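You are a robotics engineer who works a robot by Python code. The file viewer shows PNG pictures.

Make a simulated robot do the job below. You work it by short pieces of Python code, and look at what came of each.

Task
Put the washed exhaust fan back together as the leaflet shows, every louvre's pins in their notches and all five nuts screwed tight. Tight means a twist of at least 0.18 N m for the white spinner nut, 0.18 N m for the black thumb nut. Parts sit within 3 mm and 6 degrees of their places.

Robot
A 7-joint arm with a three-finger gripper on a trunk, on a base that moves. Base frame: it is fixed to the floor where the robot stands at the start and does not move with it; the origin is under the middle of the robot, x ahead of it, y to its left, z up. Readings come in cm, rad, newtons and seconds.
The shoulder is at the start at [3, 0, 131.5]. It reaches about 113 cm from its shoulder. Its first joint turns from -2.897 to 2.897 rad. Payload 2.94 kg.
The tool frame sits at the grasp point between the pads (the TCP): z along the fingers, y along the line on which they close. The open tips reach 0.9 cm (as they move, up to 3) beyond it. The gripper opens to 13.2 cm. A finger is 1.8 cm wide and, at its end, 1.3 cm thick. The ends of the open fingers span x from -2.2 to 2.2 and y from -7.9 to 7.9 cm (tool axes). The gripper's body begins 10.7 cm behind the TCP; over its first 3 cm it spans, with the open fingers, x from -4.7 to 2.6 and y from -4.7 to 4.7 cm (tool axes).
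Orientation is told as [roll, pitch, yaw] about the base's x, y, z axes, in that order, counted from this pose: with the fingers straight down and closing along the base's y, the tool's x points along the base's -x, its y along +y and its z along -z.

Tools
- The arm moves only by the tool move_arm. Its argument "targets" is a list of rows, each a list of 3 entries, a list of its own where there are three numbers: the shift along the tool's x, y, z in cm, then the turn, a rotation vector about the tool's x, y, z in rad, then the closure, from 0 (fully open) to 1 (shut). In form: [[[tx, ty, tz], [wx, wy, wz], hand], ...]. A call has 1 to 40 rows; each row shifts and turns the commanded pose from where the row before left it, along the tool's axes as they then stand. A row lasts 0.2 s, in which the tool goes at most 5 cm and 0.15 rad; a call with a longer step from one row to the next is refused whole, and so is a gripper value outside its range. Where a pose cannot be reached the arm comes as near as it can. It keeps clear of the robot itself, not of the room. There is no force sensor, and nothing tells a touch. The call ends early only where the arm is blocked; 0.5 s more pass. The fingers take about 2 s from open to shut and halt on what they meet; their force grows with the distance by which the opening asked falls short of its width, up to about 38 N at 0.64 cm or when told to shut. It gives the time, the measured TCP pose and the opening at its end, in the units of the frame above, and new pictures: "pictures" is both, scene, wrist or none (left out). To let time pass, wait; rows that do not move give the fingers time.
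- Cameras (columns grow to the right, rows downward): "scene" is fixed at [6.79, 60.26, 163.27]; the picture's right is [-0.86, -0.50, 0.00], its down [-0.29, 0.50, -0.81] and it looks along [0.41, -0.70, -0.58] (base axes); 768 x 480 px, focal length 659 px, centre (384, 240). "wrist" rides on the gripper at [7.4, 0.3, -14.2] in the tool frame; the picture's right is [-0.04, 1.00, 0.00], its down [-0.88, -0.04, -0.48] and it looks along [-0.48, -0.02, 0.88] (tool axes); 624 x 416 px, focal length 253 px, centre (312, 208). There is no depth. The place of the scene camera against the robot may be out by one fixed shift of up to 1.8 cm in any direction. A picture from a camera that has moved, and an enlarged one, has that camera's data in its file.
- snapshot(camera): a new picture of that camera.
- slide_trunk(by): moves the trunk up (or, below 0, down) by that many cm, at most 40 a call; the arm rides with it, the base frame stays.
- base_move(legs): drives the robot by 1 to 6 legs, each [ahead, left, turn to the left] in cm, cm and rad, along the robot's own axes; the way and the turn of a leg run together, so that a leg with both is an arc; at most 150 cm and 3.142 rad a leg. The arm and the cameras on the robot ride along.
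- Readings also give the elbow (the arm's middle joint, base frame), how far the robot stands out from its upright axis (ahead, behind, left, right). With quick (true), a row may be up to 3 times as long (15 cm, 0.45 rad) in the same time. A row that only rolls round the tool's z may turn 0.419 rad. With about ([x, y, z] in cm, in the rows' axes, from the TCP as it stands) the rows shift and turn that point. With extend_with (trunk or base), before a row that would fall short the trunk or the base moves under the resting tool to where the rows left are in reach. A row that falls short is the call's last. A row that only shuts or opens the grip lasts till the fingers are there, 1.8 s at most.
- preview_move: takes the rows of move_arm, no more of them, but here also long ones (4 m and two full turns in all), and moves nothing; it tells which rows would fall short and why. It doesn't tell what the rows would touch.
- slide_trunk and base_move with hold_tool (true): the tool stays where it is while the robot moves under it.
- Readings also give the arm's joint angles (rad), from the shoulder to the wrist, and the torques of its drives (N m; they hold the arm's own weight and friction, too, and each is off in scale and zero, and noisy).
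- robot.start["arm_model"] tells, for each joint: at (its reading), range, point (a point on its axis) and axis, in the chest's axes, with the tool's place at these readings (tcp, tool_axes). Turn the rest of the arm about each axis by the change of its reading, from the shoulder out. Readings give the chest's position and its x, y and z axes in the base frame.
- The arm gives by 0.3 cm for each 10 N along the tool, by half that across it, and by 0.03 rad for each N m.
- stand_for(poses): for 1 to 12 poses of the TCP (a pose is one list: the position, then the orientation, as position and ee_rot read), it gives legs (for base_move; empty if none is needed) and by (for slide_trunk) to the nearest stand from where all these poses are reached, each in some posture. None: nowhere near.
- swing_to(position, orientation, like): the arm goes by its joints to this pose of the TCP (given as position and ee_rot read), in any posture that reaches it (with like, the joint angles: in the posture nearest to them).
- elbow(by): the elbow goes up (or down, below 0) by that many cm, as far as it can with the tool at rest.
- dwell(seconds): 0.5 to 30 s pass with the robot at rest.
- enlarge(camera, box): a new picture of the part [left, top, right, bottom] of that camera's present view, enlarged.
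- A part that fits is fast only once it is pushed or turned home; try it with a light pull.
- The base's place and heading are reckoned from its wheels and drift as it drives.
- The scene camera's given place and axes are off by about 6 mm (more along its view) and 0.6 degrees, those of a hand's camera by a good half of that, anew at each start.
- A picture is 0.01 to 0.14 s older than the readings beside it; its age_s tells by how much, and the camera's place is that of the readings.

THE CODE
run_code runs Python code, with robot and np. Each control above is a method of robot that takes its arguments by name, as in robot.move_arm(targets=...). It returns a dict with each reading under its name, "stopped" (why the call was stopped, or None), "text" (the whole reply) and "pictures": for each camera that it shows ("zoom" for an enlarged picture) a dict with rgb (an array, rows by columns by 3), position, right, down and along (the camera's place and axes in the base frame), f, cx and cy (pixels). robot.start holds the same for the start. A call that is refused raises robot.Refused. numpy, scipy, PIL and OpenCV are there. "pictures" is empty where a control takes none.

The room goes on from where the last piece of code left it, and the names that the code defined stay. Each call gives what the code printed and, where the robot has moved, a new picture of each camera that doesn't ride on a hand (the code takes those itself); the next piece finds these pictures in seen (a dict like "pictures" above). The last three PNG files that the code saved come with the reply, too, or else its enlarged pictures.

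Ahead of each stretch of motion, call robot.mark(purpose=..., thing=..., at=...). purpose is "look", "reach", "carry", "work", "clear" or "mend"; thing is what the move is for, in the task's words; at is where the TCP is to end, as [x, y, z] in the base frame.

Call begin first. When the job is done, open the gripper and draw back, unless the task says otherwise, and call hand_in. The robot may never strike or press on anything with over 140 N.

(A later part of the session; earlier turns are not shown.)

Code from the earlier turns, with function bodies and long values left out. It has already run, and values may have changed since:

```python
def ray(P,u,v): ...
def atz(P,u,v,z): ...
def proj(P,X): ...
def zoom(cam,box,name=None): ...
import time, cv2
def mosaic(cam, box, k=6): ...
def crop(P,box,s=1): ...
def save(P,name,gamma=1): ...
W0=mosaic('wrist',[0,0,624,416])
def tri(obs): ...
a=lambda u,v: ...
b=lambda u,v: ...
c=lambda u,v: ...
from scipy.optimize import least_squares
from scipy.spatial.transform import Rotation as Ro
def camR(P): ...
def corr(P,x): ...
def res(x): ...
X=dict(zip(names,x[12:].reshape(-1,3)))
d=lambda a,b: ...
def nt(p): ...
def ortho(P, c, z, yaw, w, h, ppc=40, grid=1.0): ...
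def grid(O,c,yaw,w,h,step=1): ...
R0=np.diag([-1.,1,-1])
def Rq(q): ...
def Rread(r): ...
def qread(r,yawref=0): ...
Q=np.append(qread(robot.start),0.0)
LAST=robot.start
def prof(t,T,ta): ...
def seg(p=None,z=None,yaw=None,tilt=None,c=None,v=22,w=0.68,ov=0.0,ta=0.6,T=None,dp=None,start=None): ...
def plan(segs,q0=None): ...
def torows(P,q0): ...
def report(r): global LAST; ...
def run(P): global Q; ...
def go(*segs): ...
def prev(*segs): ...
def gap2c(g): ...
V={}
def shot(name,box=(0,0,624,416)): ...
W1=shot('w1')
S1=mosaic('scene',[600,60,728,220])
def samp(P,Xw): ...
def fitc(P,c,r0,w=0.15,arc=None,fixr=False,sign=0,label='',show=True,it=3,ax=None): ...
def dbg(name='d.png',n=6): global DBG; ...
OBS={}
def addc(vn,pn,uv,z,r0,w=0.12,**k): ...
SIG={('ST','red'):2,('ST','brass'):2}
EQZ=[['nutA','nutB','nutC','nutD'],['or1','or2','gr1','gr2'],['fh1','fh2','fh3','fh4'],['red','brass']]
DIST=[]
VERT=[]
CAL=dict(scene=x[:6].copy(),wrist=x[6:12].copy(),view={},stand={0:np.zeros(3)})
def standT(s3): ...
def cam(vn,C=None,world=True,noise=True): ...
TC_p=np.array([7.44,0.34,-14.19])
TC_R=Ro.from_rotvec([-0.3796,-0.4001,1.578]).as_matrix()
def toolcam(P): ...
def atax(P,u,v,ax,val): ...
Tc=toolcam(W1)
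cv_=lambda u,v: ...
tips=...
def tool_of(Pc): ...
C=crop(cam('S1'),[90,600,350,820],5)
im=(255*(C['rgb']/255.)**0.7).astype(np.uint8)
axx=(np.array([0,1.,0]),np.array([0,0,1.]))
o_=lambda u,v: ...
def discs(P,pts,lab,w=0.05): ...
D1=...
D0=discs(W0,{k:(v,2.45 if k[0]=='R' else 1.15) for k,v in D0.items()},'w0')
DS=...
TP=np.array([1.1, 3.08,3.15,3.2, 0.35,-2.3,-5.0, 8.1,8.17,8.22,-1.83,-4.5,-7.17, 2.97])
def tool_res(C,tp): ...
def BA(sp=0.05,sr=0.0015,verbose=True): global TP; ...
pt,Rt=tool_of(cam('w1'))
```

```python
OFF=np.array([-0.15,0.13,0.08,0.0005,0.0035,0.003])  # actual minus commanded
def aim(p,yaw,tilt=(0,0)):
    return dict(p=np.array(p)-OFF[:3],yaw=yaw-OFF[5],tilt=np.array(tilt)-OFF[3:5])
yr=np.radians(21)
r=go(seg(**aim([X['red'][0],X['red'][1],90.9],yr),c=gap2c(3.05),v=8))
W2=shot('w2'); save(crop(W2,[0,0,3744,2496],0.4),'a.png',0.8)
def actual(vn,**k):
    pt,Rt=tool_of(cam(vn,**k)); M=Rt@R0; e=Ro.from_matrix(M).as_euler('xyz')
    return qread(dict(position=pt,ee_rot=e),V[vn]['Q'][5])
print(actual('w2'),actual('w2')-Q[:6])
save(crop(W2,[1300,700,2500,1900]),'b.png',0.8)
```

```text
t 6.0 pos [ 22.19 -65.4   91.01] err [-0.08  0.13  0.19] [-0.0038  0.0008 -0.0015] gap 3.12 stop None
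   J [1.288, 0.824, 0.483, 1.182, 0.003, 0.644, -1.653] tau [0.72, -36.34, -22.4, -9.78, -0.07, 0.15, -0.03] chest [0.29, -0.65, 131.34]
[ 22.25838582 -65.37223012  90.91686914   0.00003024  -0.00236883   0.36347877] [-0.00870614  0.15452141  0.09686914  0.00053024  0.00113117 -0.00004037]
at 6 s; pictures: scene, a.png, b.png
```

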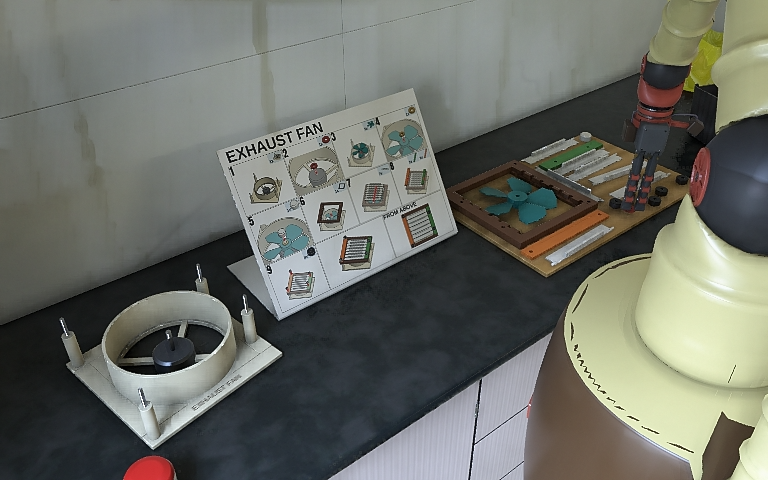

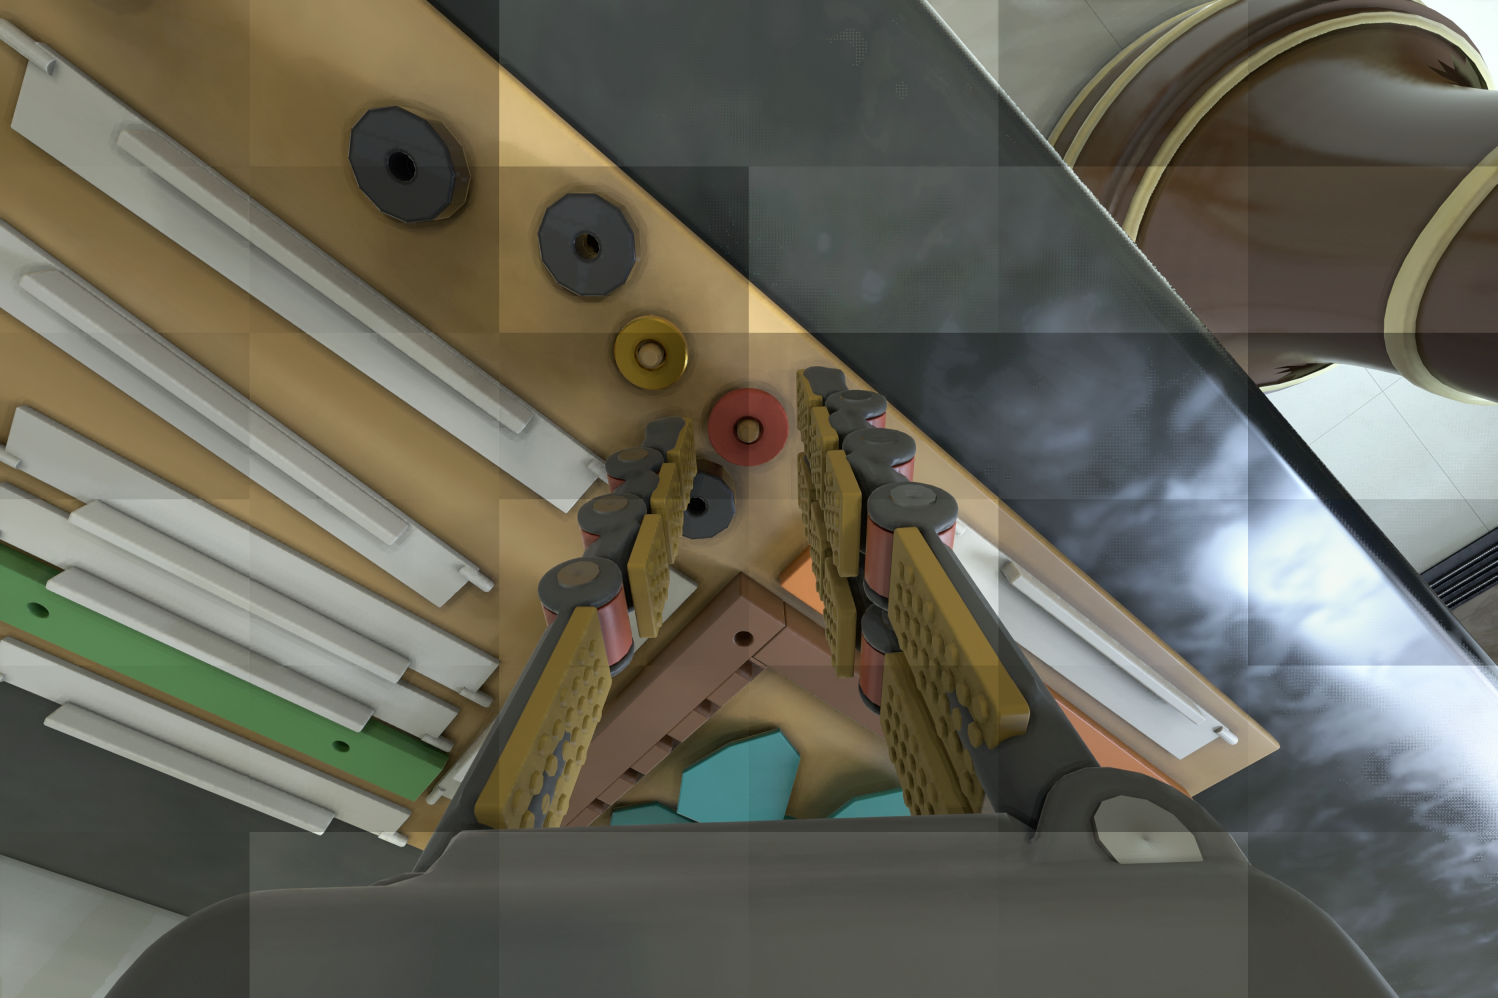

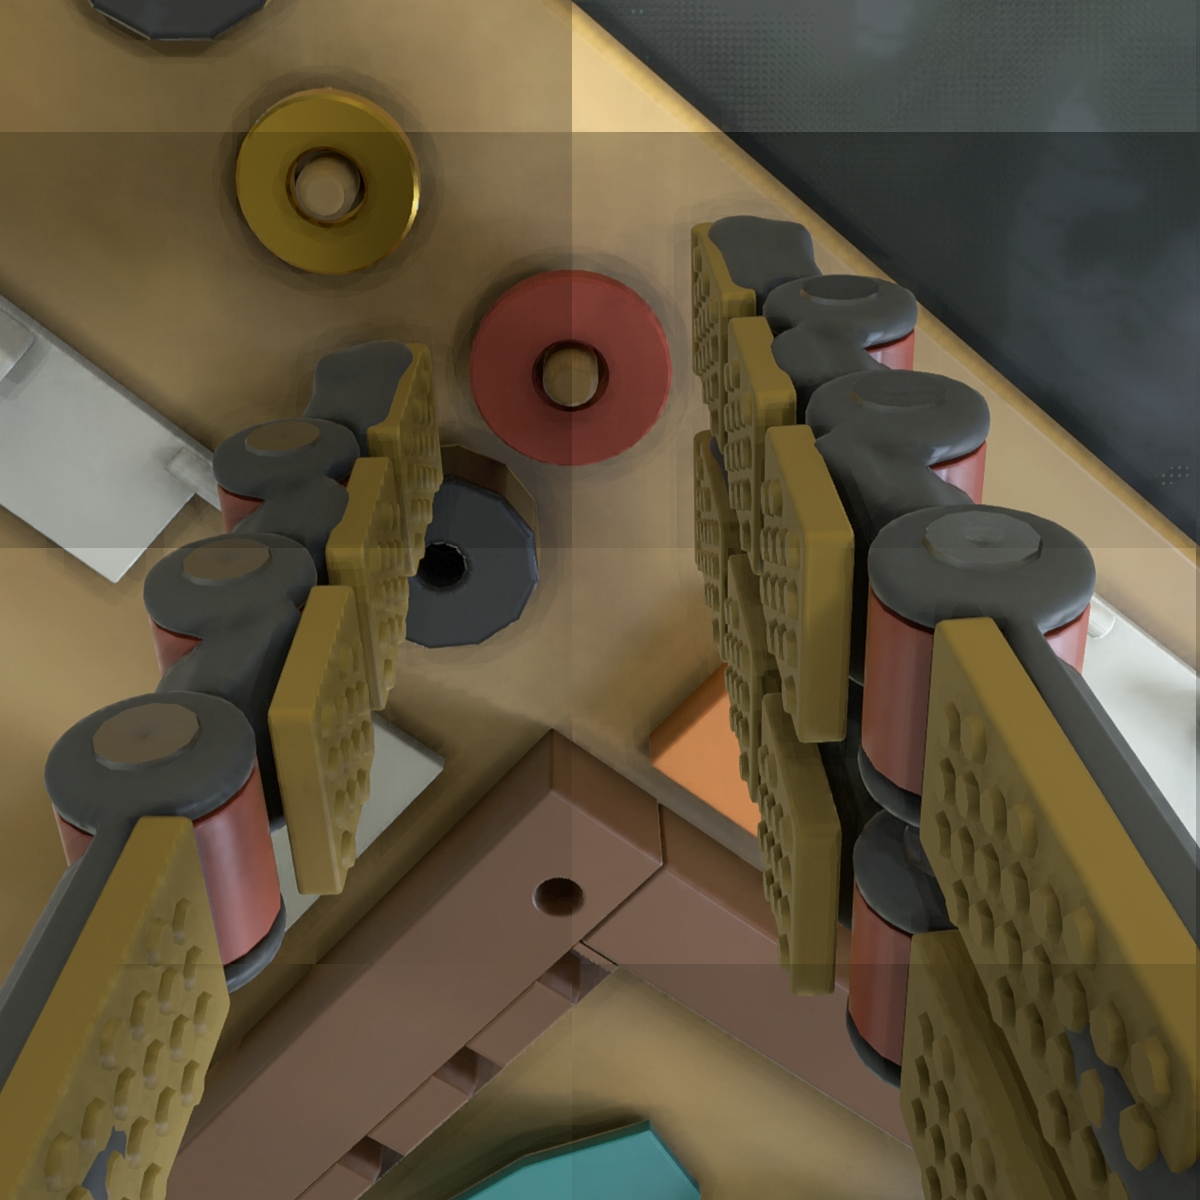

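```python
RAD=dict(nutA=.325,nutB=.325,nutC=.325,nutD=.325,or1=.365,or2=.365,fh1=.365,fh2=.365,fh3=.365,fh4=.365,hub=.43,gr1=.365,gr2=.365,red=1.3,brass=1.1)
def auto(vn,names,w=0.2):
    P=cam(vn)
    for k in names:
        c,r,e=fitc(P,X[k],RAD[k],w,label=vn+' '+k); OBS[(vn,k)]=proj(P,c); print(k,(c-X[k]).round(2),round(r,3),end=' | ')
auto('w2',['nutB','nutC','fh1','gr1','gr2','red','brass']); dbg(); print()
BA()
for v in ('w1','w2'): print(v,actual(v).round(4),(actual(v)-V[v]['Q'][:6]).round(4))
```

```text
nutB [0.07 0.12 0.  ] 0.326 | nutC [0.06 0.1  0.  ] 0.327 | fh1 [0.04 0.06 0.  ] 0.372 | gr1 [-0.03  0.12  0.  ] 0.367 | gr2 [-0.03  0.18  0.  ] 0.364 | red [0.07 0.05 0.  ] 1.332 | brass [0.07 0.09 0.  ] 1.097 | 
cost 26.2 n 49 scene [-0.3931  1.6554  0.4939  0.0016 -0.0086 -0.0004] 
wrist [ 0.0898  0.1227  0.0784  0.0013 -0.0001  0.0055] sd [0.0187 0.0472 0.1652 0.0015 0.0012 0.0009] {0: array([0., 0., 0.])} tp [ 1.09  2.97  3.04  3.1   0.05 -2.53 -5.14  7.88  7.94  8.02 -2.06 -4.67 -7.21  2.98]
w0 [-0.0064  0.0017 -0.0059  0.0012  0.0006 -0.0003]
w1 [ 0.0516  0.026  -0.0259  0.0009 -0.0003 -0.0001]
w2 [-0.0433 -0.0296  0.0361 -0.0011  0.0002  0.0003]
brass [ 20.8   -68.931  86.815] [0.08 0.04 0.17]
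fh1 [ 30.133 -62.964  87.34 ] [0.09 0.04 0.17]
fh2 [ 49.674 -70.697  87.341] [0.13 0.08 0.17]
fh3 [ 42.118 -44.888  87.34 ] [0.11 0.06 0.17]
fh4 [ 53.289 -49.306  87.342] [0.14 0.07 0.17]
gr1 [ 42.33  -77.926  86.533] [0.11 0.08 0.17]
gr2 [ 37.922 -89.098  86.533] [0.11 0.1  0.17]
hcorner [59.694  4.32  85.89 ] [0.19 0.18 0.19]
hub [ 43.793 -56.977  87.715] [0.11 0.06 0.17]
nutA [ 14.972 -83.641  87.208] [0.08 0.07 0.17]
nutB [ 17.912 -76.189  87.209] [0.08 0.05 0.17]
nutC [ 18.332 -71.274  87.206] [0.07 0.05 0.17]
nutD [ 25.223 -66.235  87.206] [0.08 0.04 0.17]
or1 [ 27.007 -60.501  86.532] [0.08 0.05 0.17]
or2 [ 34.719 -40.938  86.534] [0.1  0.07 0.17]
red [ 22.158 -65.384  86.812] [0.08 0.04 0.17]
shaft [73.603 13.799 91.78 ] [0.23 0.21 0.19]
stud3 [65.8    4.466 95.422] [0.2  0.18 0.18]
w1 [ 21.9048 -65.1812  96.563    0.0016   0.0039  -0.1545] [-0.1152  0.1588  0.063   0.0016  0.0039  0.0026]
w2 [ 22.2112 -65.4148  90.9491  -0.001   -0.0021   0.3638] [-0.0559  0.1119  0.1291 -0.0005  0.0014  0.0003]
at 6 s; pictures: d.png
```

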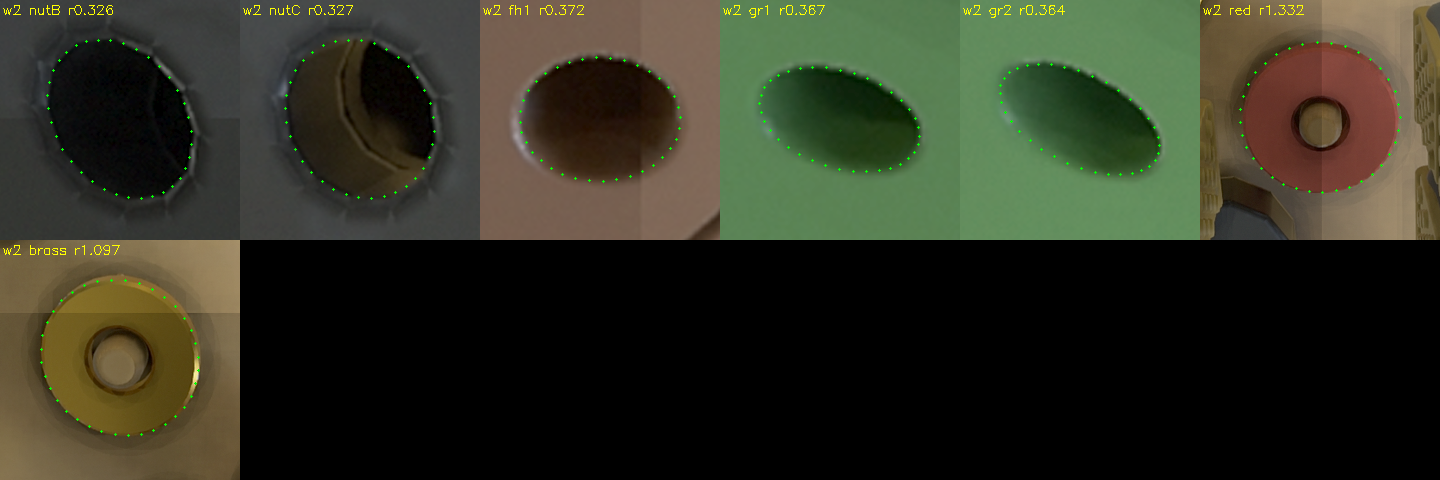

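```python
def setoff(vn):
    global OFF; OFF=actual(vn)-V[vn]['Q'][:6]; print('OFF',OFF.round(4))
setoff('w2')
def grip(g):
    P=Q.copy(); P[6]=gap2c(g) if g>0 else 1.0; return P[None]
P=plan([seg(**aim([X['red'][0]+0.02,X['red'][1]+0.02,89.19],yr),v=3)])
P=np.vstack([P,P[-1:],P[-1:]]); P[-1,6]=gap2c(2.2)
r=run(P)
W3=shot('w3',(208,69,416,277)); save(crop(W3,[150,280,1100,1100],1.4),'b.png',0.8)
Sx=mosaic('scene',[600,160,728,240]); save(crop(Sx,[50,100,450,400],3),'c.png',0.7)
```

```text
OFF [-0.0559  0.1119  0.1291 -0.0005  0.0014  0.0003]
t 8.1 pos [ 22.14 -65.45  89.3 ] err [-0.09  0.03  0.24] [-0.0052 -0.0004 -0.0042] gap 2.45 stop None
   J [1.288, 0.853, 0.489, 1.164, 0.003, 0.628, -1.653] tau [1.44, -36.26, -22.08, -9.64, -0.03, 0.24, -0.07] chest [0.3, -0.65, 131.34]
at 8 s; pictures: scene, b.png, c.png
```

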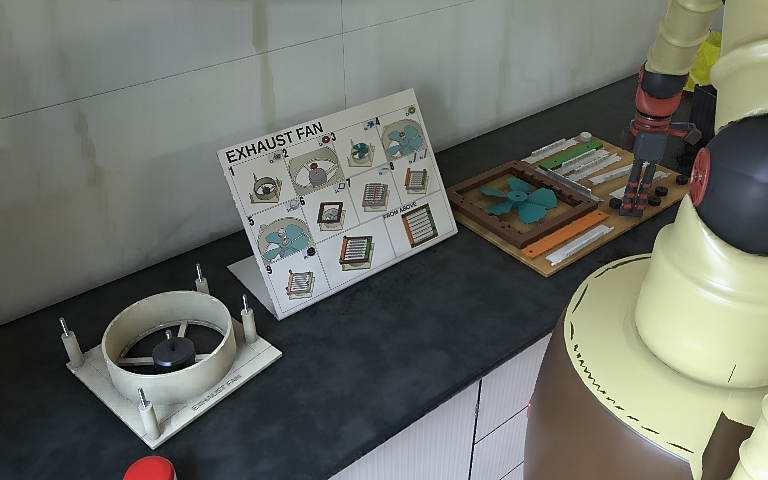

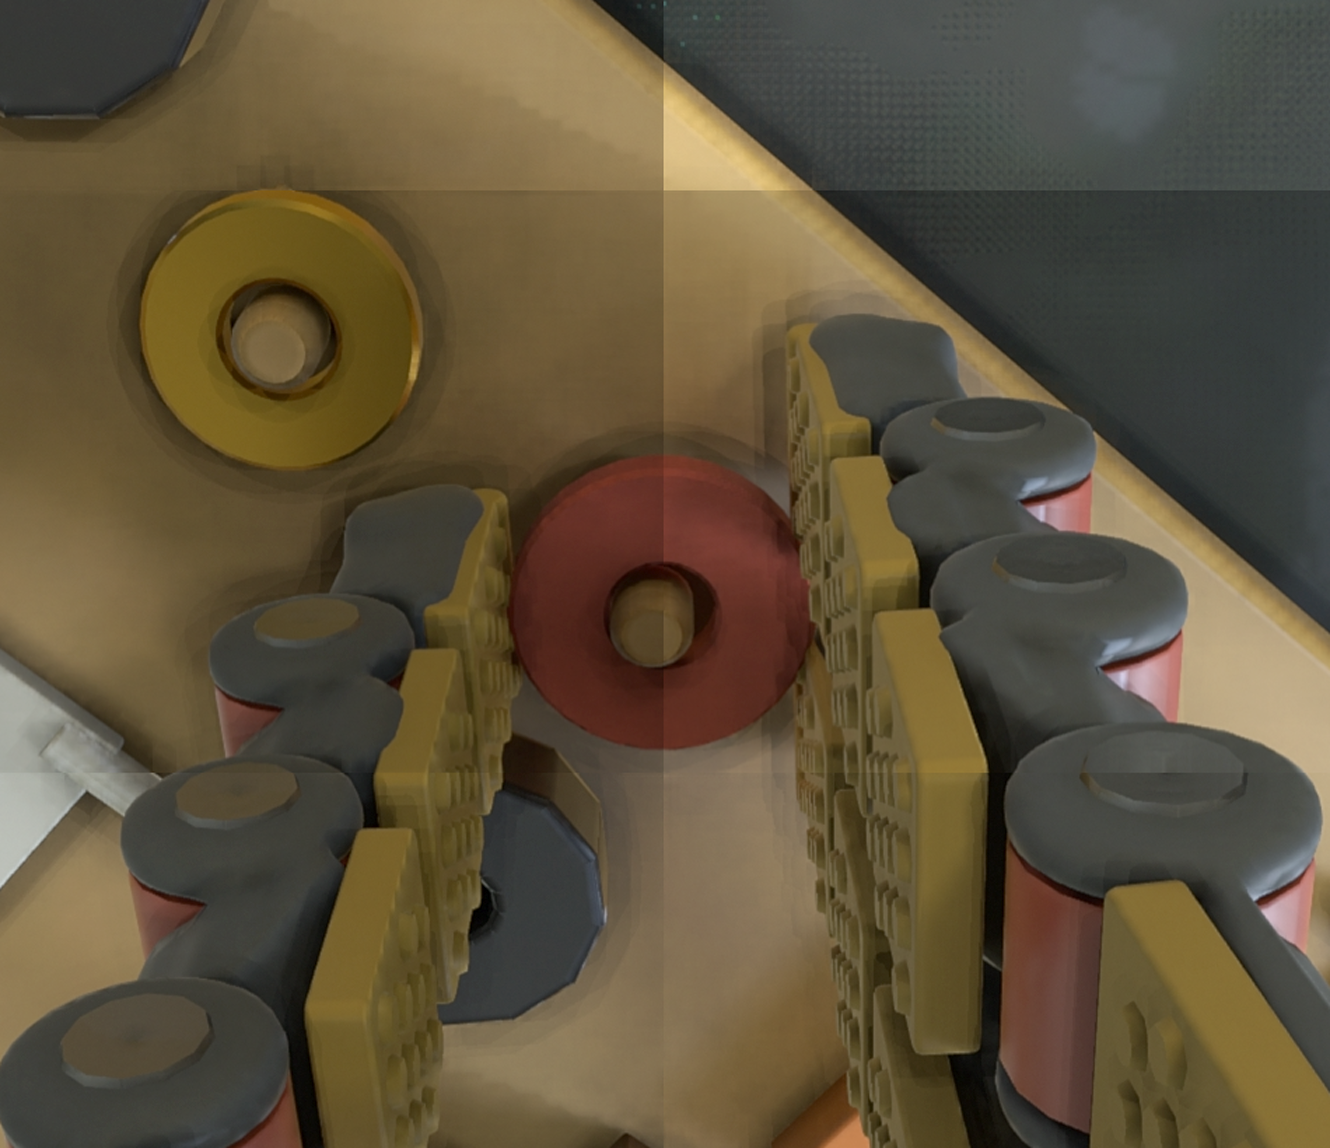

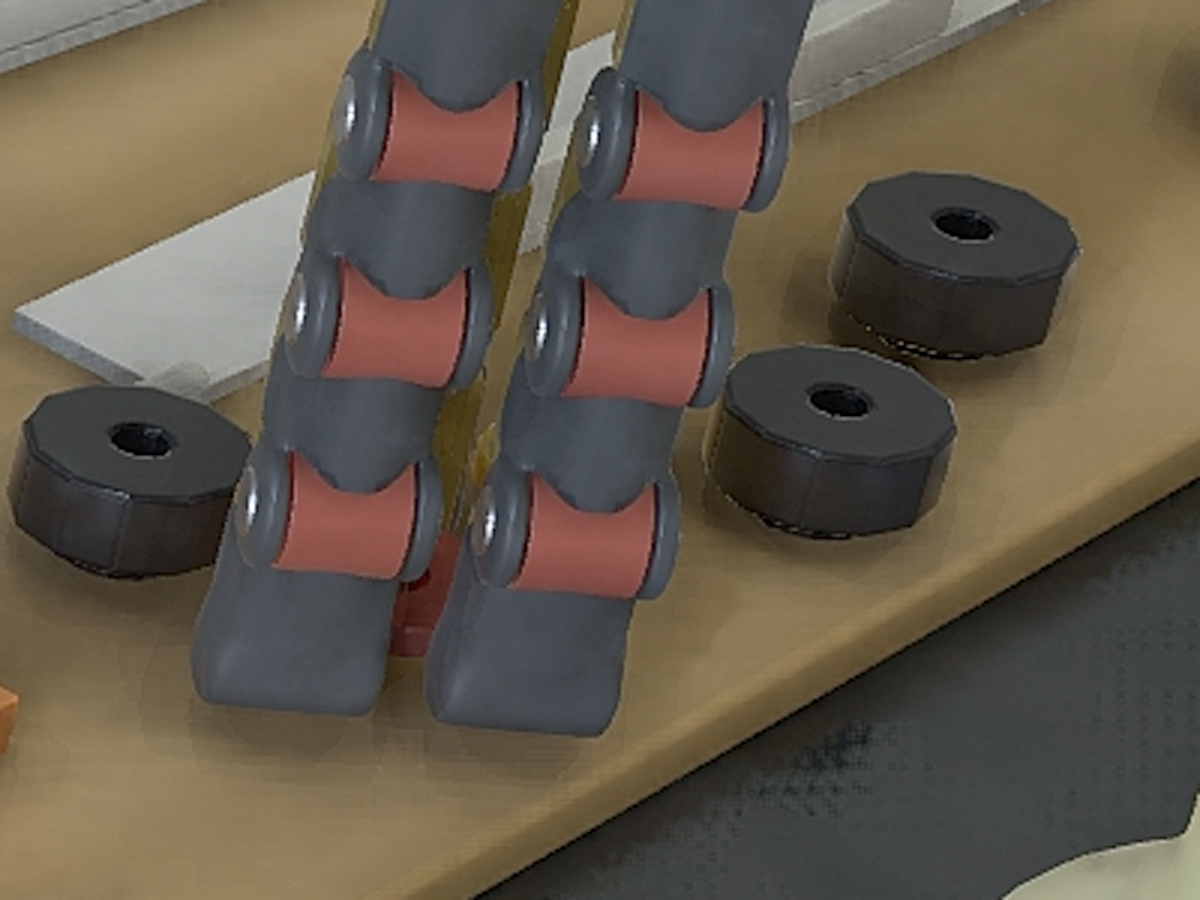

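```python
sh=X['shaft']; yh=np.radians(140)
segs=[seg(dp=[0,0,1.2],v=4),seg(z=101.5,v=16,ov=0.25),seg(p=(sh-OFF[:3])[:2],yaw=yh,v=23,ov=0.8),seg(z=97.8,v=8,ov=0.35)]
P=prev(*segs); print(np.array([nt(p[:3]) for p in P[::2]]))
robot.mark(purpose='carry',thing='red washer',at=[sh[0],sh[1],91.5])
r=run(P)
W4=shot('w4'); save(crop(W4,[0,0,3744,2496],0.4),'a.png',0.8); save(crop(W4,[1400,700,2400,1600],1.3),'b.png',0.8)
S4=mosaic('scene',[50,240,306,400]); S4['stand']=-1; V['S4']=S4; save(S4,'c.png',0.8)
```

```text
31 rows
every row is in reach
[[ 44.22 -53.16  89.29]
 [ 44.22 -53.16  90.75]
 [ 44.25 -53.03  95.68]
 [ 45.34 -47.92 100.86]
 [ 47.23 -39.04 101.5 ]
 [ 49.12 -30.14 101.5 ]
 [ 51.01 -21.24 101.5 ]
 [ 52.9  -12.34 101.5 ]
 [ 54.8   -3.44 101.5 ]
 [ 56.69   5.46 101.5 ]
 [ 58.58  14.36 101.5 ]
 [ 60.48  23.26 101.5 ]
 [ 62.37  32.16 101.5 ]
 [ 63.76  38.69 101.43]
 [ 63.86  39.18  99.12]
 [ 63.86  39.18  97.8 ]]
t 15.3 pos [73.48 13.92 97.66] err [-0.18  0.23 -0.14] [-0.0069  0.0015  0.0015] gap 2.45 stop None
   J [-0.195, 0.799, 0.426, 1.114, -0.007, 0.798, -2.243] tau [0.96, -36.86, -24.52, -12.07, -0.08, 0.24, -0.14] chest [0.75, 0.28, 131.41]
at 15 s; pictures: scene, a.png, b.png, c.png
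```

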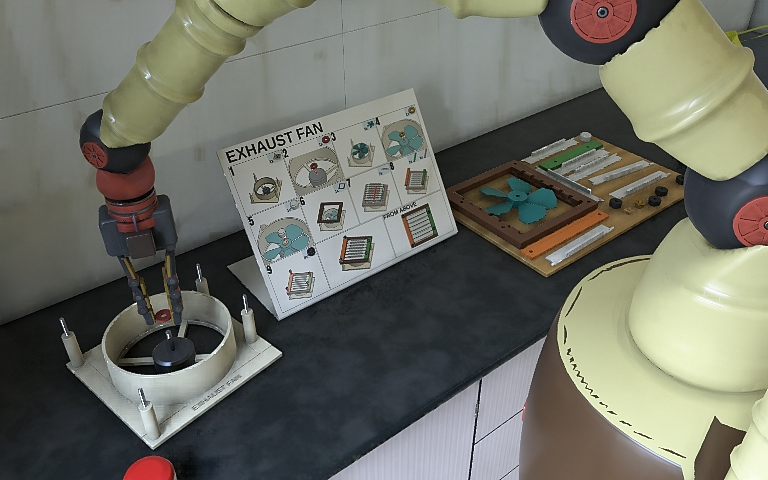

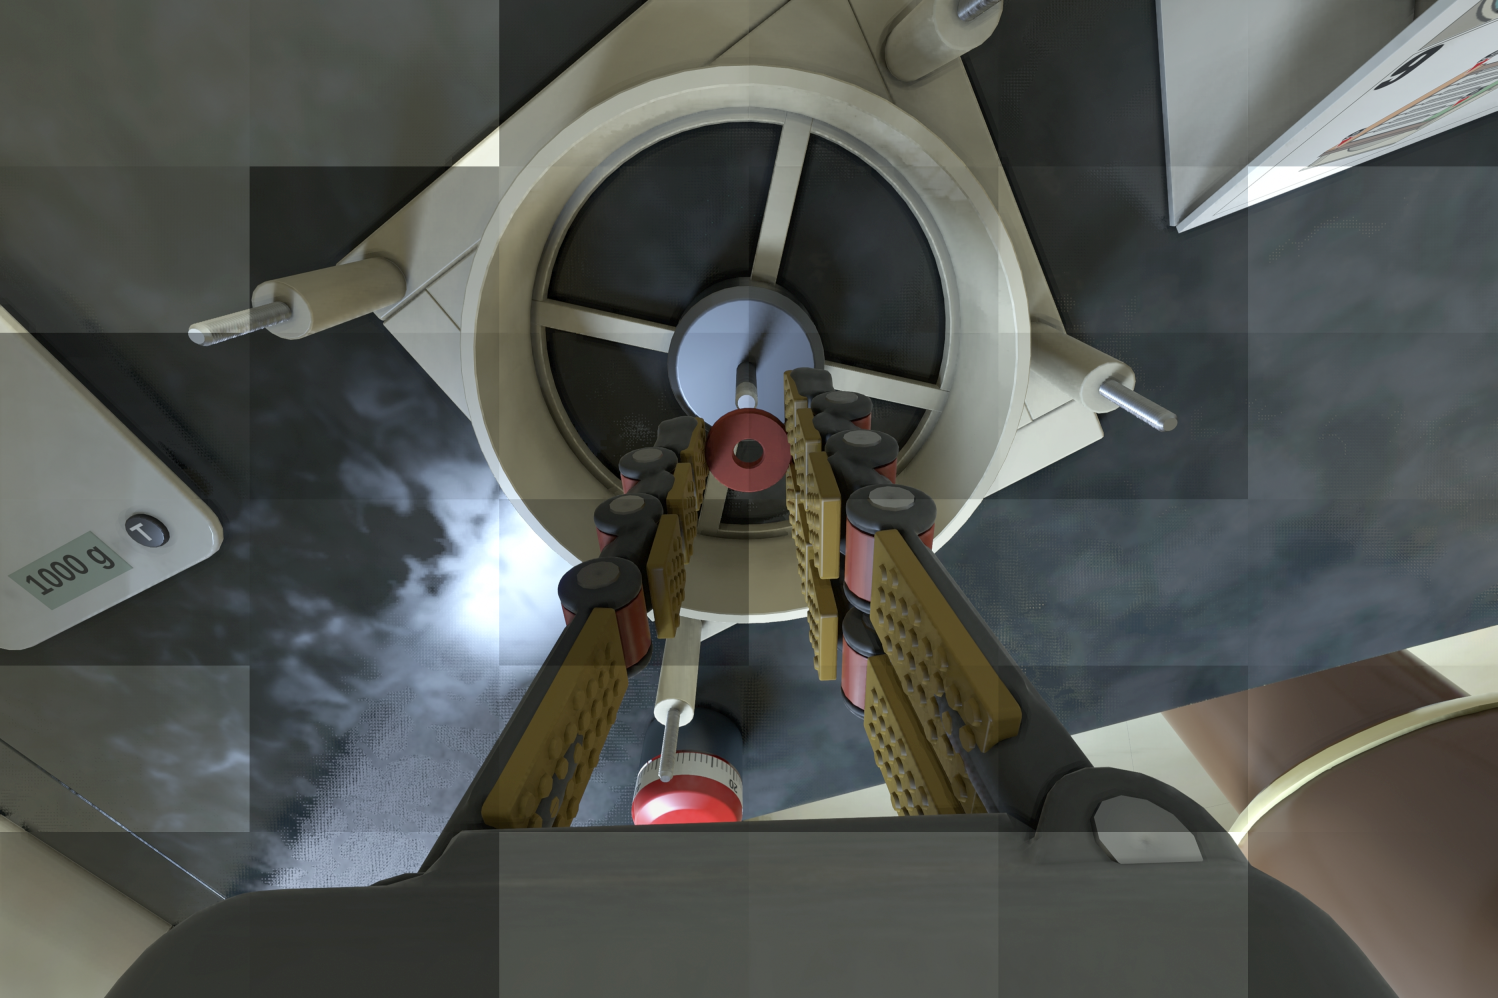

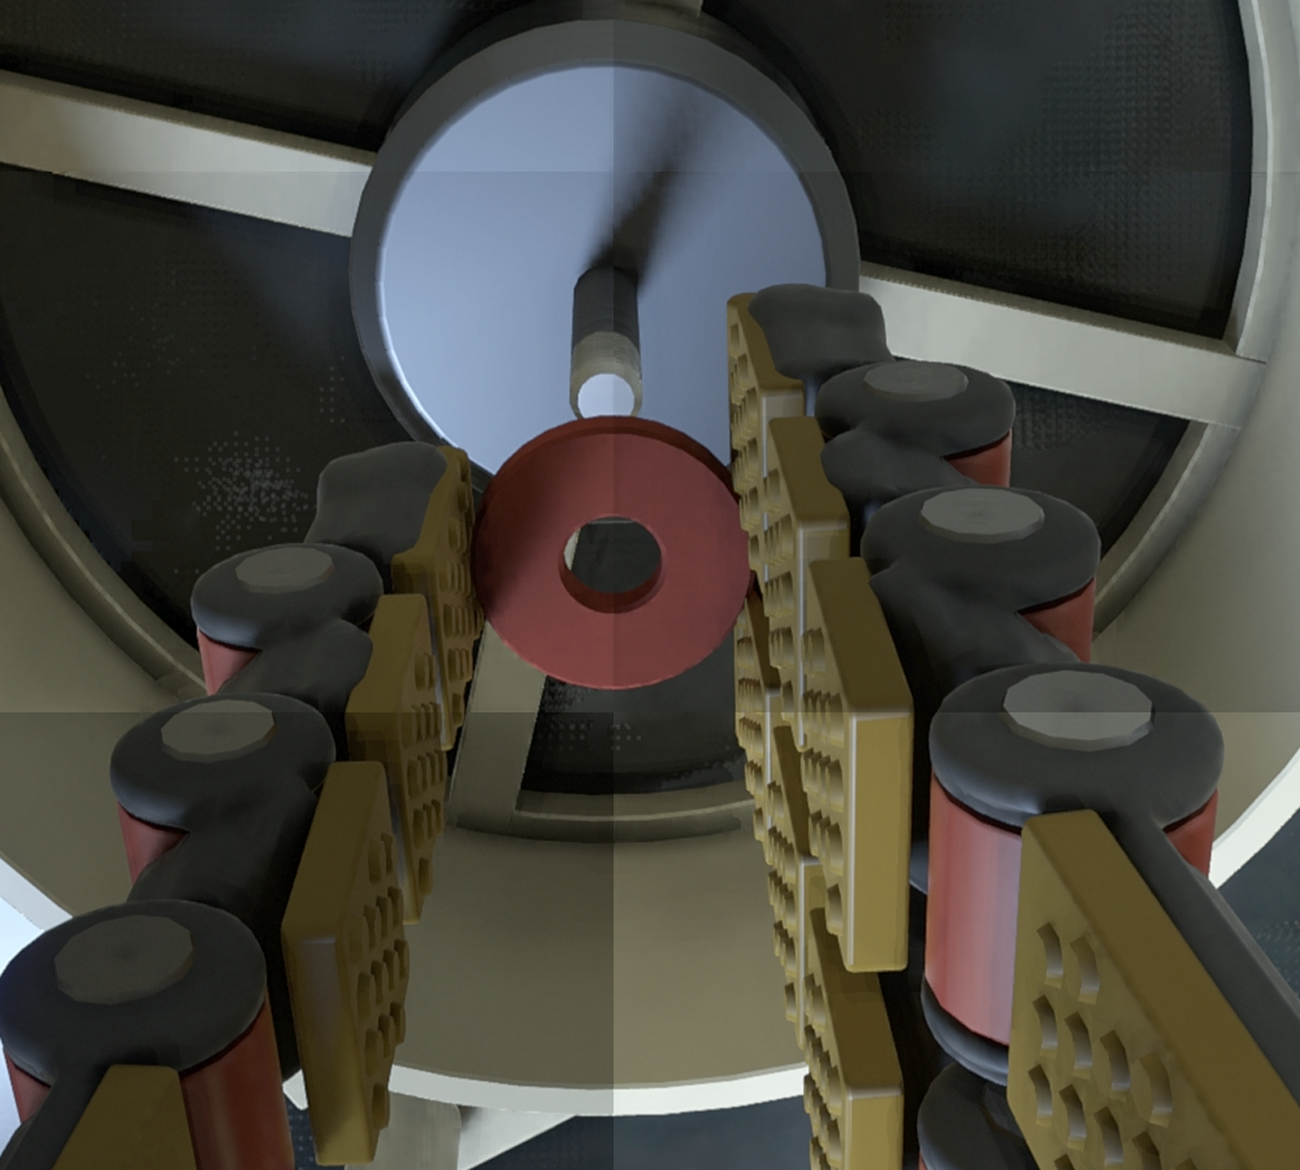

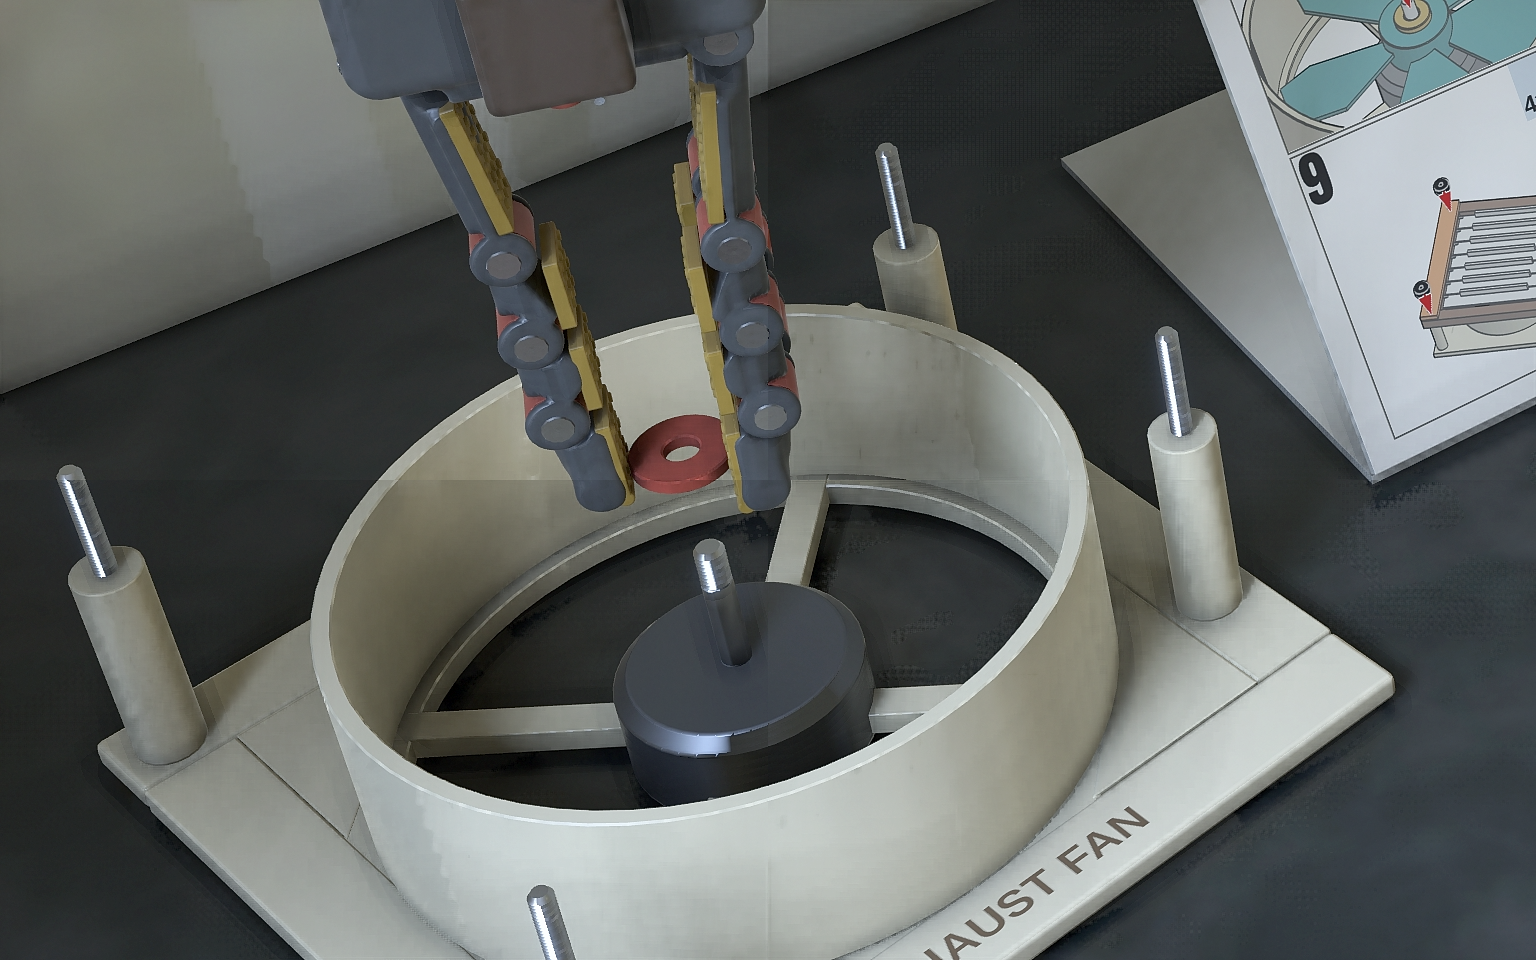

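```python
c4=cam('w4'); cS=cam('SH'); cS4=cam('S4')
init={'sFL':((69,472),(198*2.5,336*2.5)),'sNL':((540,892),(665*2.5,777*2.5)),'sNR':((1166,332),(1169*2.5,423*2.5)),'shaft':((709,546),(1400+606/1.3,700+397/1.3)),
'pFL':((104,570),(276*2.5,310*2.5)),'pNL':((571,995),(674*2.5,712*2.5)),'pNR':((1181,430),(1109*2.5,388*2.5)),'motor':((737,657),(1400+603/1.3,700+280/1.3)),'held':((682,449),(1400+610/1.3,700+562/1.3))}
for k,(a_,b_) in init.items():
    X[k],e=tri([(cS,*a_),(c4,*b_)]); print(k,X[k].round(2),e[0].round(2))
X['sFR']=atz(cS,887,149,X['sNR'][2]); X['pFR']=atz(cS,905,243,X['pNR'][2])
for k in list(OBS):
    if k[1]=='stud3': OBS[(k[0],'sNR')]=OBS.pop(k); SIG[(k[0],'sNR')]=SIG[k]
RAD.update(sFL=.22,sNL=.22,sNR=.22,sFR=.22,shaft=.29,pFL=.85,pNL=.85,pNR=.85,pFR=.85,motor=2.55,held=.49)
auto('w4',['sFL','sNL','sNR','shaft'],0.06); auto('w4',['pFL','pNL','pNR','motor','held'],0.12); print()
auto('SH',['sFL','sNL','sNR','sFR','shaft'],0.06); auto('SH',['pFL','pNL','pNR','pFR','motor'],0.12); auto('S4',['held'],0.1); dbg()
```

```text
sFL [85.87 22.34 95.36] [-0.02 -0.01 -0.02]
sNL [65.14 26.1  95.41] [-0.04 -0.05 -0.01]
sNR [65.81  4.37 95.43] [-0.02 -0.07  0.04]
shaft [73.61 13.72 91.72] [-0.04 -0.05 -0.  ]
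pFL [85.97 22.39 92.05] [0. 0. 0.]
pNL [65.15 26.1  92.04] [-0.06 -0.07 -0.02]
pNR [65.79  4.39 92.11] [-0.04 -0.09  0.05]
motor [73.72 13.67 87.67] [-0.05 -0.06 -0.  ]
held [73.36 13.93 95.32] [-0.04 -0.06 -0.  ]
sFL [-0.01  0.01  0.  ] 0.203 | sNL [-0.1   0.01  0.  ] 0.219 | sNR [-0.02  0.    0.  ] 0.226 | shaft [-0.07 -0.03  0.  ] 0.302 | pFL [-0.13 -0.09  0.  ] 0.885 | pNL [-0.1  -0.02  0.  ] 0.909 | pNR [-0.03 -0.07  0.  ] 0.901 | motor [0.   0.01 0.  ] 2.572 | held [-0.09 -0.04  0.  ] 0.471 | 
sFL [0.03 0.02 0.  ] 0.29 | sNL [0.08 0.04 0.  ] 0.197 | sNR [0.02 0.08 0.  ] 0.206 | sFR [ 0.05 -0.02  0.  ] 0.251 | shaft [0.06 0.09 0.  ] 0.306 | pFL [-0.09 -0.01  0.  ] 0.918 | pNL [0.02 0.07 0.  ] 0.911 | pNR [-0.03  0.13  0.  ] 0.902 | pFR [-0.04  0.01  0.  ] 0.903 | motor [-0.08 -0.02  0.  ] 2.645 | held [0.05 0.07 0.  ] 0.45 |
at 15 s; pictures: d.png
```

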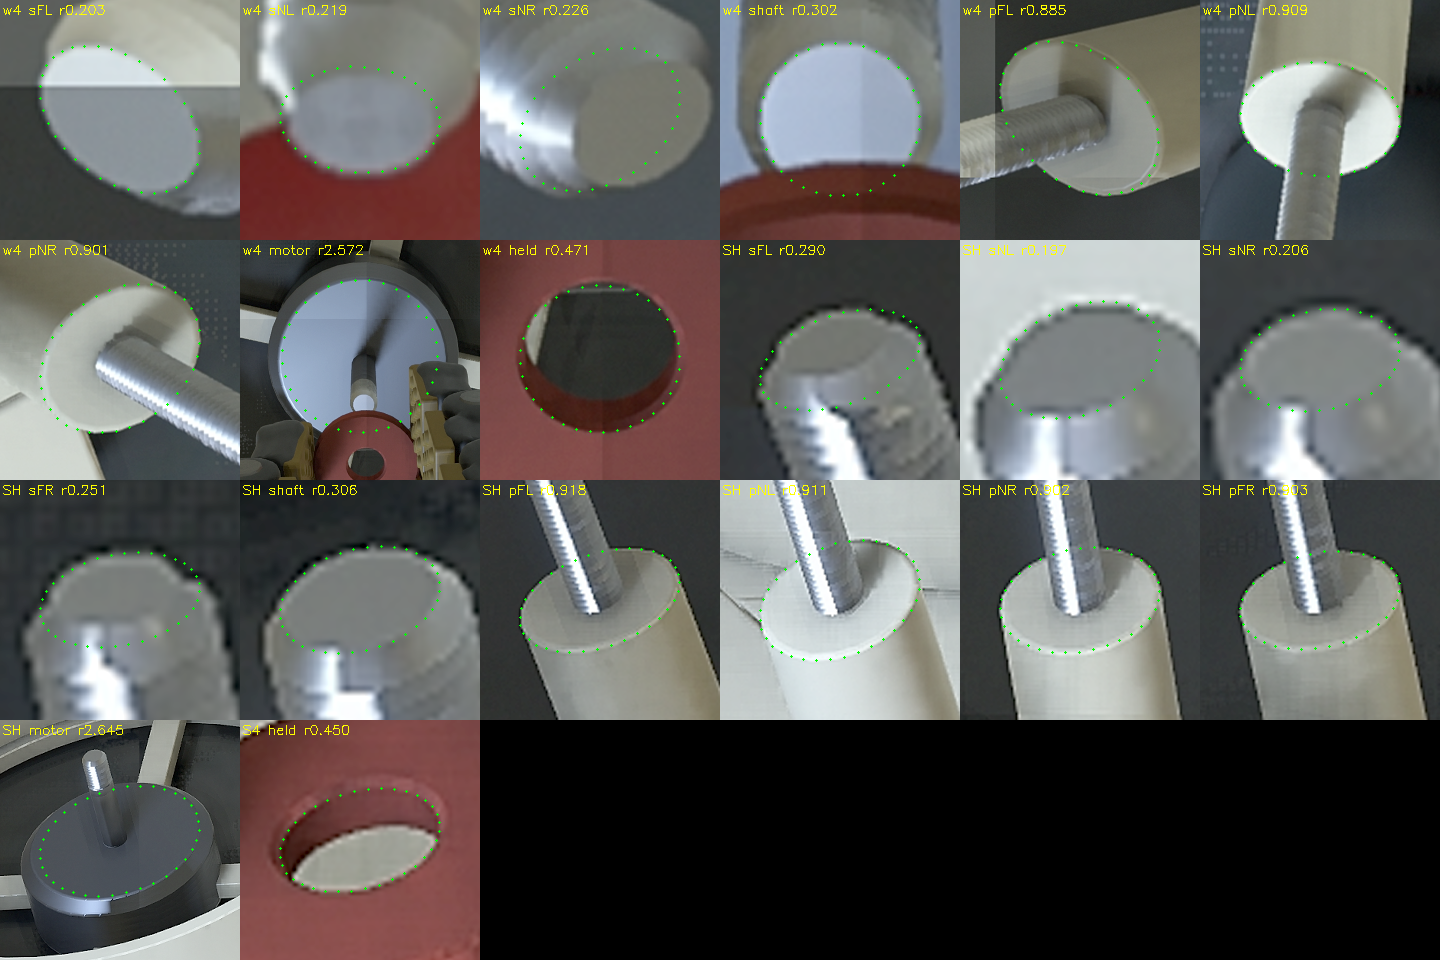

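```python
for k in [('w4','sNR'),('SH','sFL'),('SH','sFR'),('SH','motor')]: OBS.pop(k)
for k in ('sNL','sNR','shaft'): SIG[('SH',k)]=0.7
for k in ('pFL','pNL','pNR'): SIG[('w4',k)]=1.5
for k in ('pFL','pNL','pNR','pFR'): SIG[('SH',k)]=1.0
SIG[('S4','held')]=1.2; SIG[('w4','held')]=1.0
EQZ+= [['sFL','sNL','sNR','sFR'],['pFL','pNL','pNR','pFR']]; VERT+=[('s'+k,'p'+k) for k in('FL','NL','NR','FR')]+[('shaft','motor')]
BA(verbose=False)
X['sFR']=np.append(X['pFR'][:2],X['sNR'][2])
def refit(vn,k,r,w):
    P=cam(vn); c,r,e=fitc(P,X[k],r,w,label=vn+' '+k,fixr=True,it=2); OBS[(vn,k)]=proj(P,c); print(k,(c-X[k]).round(2))
refit('w4','sNR',0.2,0.04); refit('SH','sFL',0.2,0.04); refit('SH','sFR',0.2,0.04); refit('SH','motor',2.58,0.08); dbg()
SIG[('SH','motor')]=1.5
BA()
for v in ('w1','w2','w4'): print(v,actual(v).round(4),(actual(v)-V[v]['Q'][:6]).round(4))
print(d('sFL','sNL'),d('sFR','sNR'),d('sFL','sFR'),d('sNL','sNR'),d('fh1','fh2'),d('fh1','fh3'))
pt,Rt=tool_of(cam('w4')); print('held in tool',Rt.T@(X['held']-pt))
```

```text
cost 41.2 n 63 scene [-0.3213  1.6315  0.763   0.0017 -0.0084 -0.    ] 
wrist [0.0816 0.1186 0.1228 0.0012 0.0005 0.0056] sd [0.016  0.043  0.1424 0.0012 0.001  0.0008] {0: array([0., 0., 0.])} tp [ 1.08  2.97  3.03  3.1   0.07 -2.5  -5.11  7.87  7.93  8.02 -2.03 -4.63 -7.18  2.98]
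  res w4 motor [ 5. -0.]
sNR [-0.01 -0.02  0.  ]
sFL [ 0.05 -0.03  0.  ]
sFR [ 0.02 -0.02  0.  ]
motor [ 0.02 -0.04  0.  ]
cost 43.0 n 67 scene [-0.3723  1.6137  0.7796  0.0015 -0.008  -0.0003] 
wrist [0.0832 0.122  0.1306 0.0014 0.0004 0.0056] sd [0.0159 0.0426 0.1418 0.0011 0.001  0.0008] {0: array([0., 0., 0.])} tp [ 1.07  2.97  3.03  3.1   0.08 -2.49 -5.1   7.87  7.93  8.01 -2.02 -4.63 -7.17  2.98]
w0 [ 0.0087 -0.0151 -0.0096  0.0009  0.0006 -0.0005]
w1 [ 0.0461  0.03   -0.0126  0.0008 -0.0002 -0.0003]
w2 [-0.0556 -0.0288  0.0564 -0.0011  0.      0.0003]
w4 [-0.0024  0.0128 -0.0244 -0.0008  0.0008 -0.0005]
brass [ 20.801 -68.92   86.819] [0.06 0.04 0.15]
fh1 [ 30.119 -62.963  87.346] [0.06 0.04 0.14]
fh2 [ 49.616 -70.68   87.347] [0.06 0.06 0.14]
fh3 [ 42.087 -44.918  87.347] [0.05 0.04 0.14]
fh4 [ 53.233 -49.329  87.348] [0.05 0.05 0.14]
gr1 [ 42.283 -77.894  86.54 ] [0.07 0.06 0.14]
gr2 [ 37.879 -89.037  86.541] [0.08 0.07 0.14]
hcorner [59.631  4.199 85.92 ] [0.08 0.07 0.15]
held [73.272 13.874 95.36 ] [0.06 0.06 0.14]
hub [ 43.754 -56.985  87.721] [0.06 0.05 0.14]
motor [73.552 13.69  87.257] [0.06 0.06 0.14]
nutA [ 14.982 -83.602  87.21 ] [0.07 0.06 0.14]
nutB [ 17.918 -76.165  87.21 ] [0.07 0.05 0.14]
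nutC [ 18.337 -71.259  87.208] [0.06 0.04 0.14]
nutD [ 25.218 -66.229  87.208] [0.06 0.04 0.14]
or1 [ 26.999 -60.501  86.54 ] [0.06 0.04 0.14]
or2 [ 34.703 -40.971  86.543] [0.05 0.04 0.14]
pFL [85.758 22.21  92.071] [0.08 0.07 0.14]
pFR [77.535  2.178 92.068] [0.07 0.07 0.14]
pNL [65.116 25.992 92.068] [0.07 0.07 0.14]
pNR [65.732  4.334 92.067] [0.05 0.06 0.14]
red [ 22.157 -65.379  86.817] [0.06 0.04 0.15]
sFL [85.757 22.209 95.462] [0.08 0.07 0.14]
sFR [77.535  2.178 95.462] [0.07 0.07 0.14]
sNL [65.117 25.991 95.461] [0.07 0.07 0.14]
sNR [65.732  4.333 95.462] [0.05 0.06 0.14]
shaft [73.549 13.688 91.769] [0.06 0.06 0.14]
  res w4 motor [5.3 0.1]
w1 [ 21.8965 -65.1799  96.5751   0.0015   0.0041  -0.1546] [-0.1235  0.1601  0.0751  0.0015  0.0041  0.0025]
w2 [ 22.2015 -65.4155  90.9704  -0.0011  -0.0023   0.3637] [-0.0656  0.1113  0.1504 -0.0006  0.0012  0.0002]
w4 [73.3523 13.9039 97.6344 -0.0063  0.0037  2.4439] [-0.3066  0.2165 -0.1656 -0.0069  0.005   0.0004]
20.98 12.0 21.65 21.67 20.97 21.65
held in tool [-0.04521177  0.05753195  2.2750721 ]
at 15 s; pictures: d.png
```

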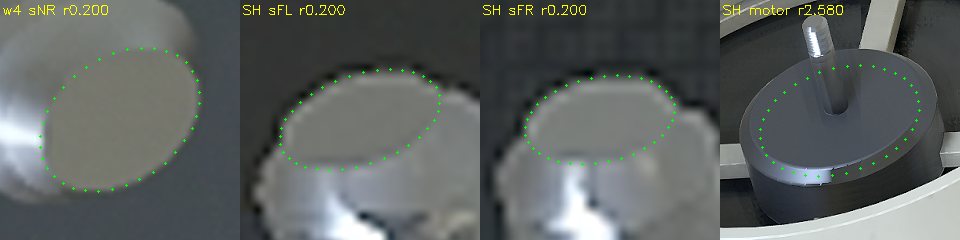

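```python
for k in [('w4','motor'),('SH','motor')]: OBS.pop(k)
BA(verbose=False); setoff('w4')
pt,Rt=tool_of(cam('w4')); hp=Rt.T@(X['held']-pt); print(hp)
def aim_held(target,hp,yaw,tilt=(0,0)):
    R=Rq([0,0,0,tilt[0],tilt[1],yaw]); return aim(np.array(target)-R@hp,yaw,tilt)
sh=X['shaft'].copy()
r=go(seg(**aim_held([sh[0],sh[1],92.5],hp,yh),v=4))
def sshot(name,box):
    P=mosaic('scene',box); P['stand']=-1; V[name]=P; return P
W5=shot('w5'); S5=sshot('S5',[110,290,238,370])
save(crop(W5,[1650,900,2100,1350],2),'b.png',0.8); save(crop(S5,[200,130,500,430],3),'c.png',0.8)
auto('w5',['sFL','pFL','pNL','pNR'],0.1); refit('w5','sNR',0.2,0.05); refit('w5','sNL',0.2,0.05); dbg()
```

```text
cost 29.3 n 65 scene [-0.3668  1.618   0.7461  0.0015 -0.0081 -0.0003] 
wrist [0.0886 0.1216 0.1267 0.0014 0.     0.0056] sd [0.016  0.0426 0.1418 0.0011 0.001  0.0008] {0: array([0., 0., 0.])} tp [ 1.07  2.97  3.03  3.1   0.07 -2.5  -5.1   7.87  7.93  8.01 -2.03 -4.63 -7.18  2.98]
OFF [-0.298   0.2234 -0.1693 -0.0063  0.0045  0.0003]
[-0.04465357  0.05586023  2.27390016]
t 17.2 pos [73.68 13.59 94.86] err [-0.24  0.11 -0.08] [-0.008  -0.0006  0.0009] gap 2.45 stop None
   J [-0.19, 0.841, 0.435, 1.094, -0.003, 0.759, -2.25] tau [0.81, -37.13, -23.99, -11.71, -0.04, 0.17, -0.02] chest [0.75, 0.27, 131.41]
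sFL [ 0.08 -0.02  0.  ] 0.2 | pFL [ 0.09 -0.    0.  ] 0.889 | pNL [ 0.18 -0.01  0.  ] 0.896 | pNR [0.17 0.08 0.  ] 0.881 | sNR [0.01 0.02 0.  ]
sNL [0.03 0.   0.  ]
at 17 s; pictures: scene, b.png, c.png, d.png
```

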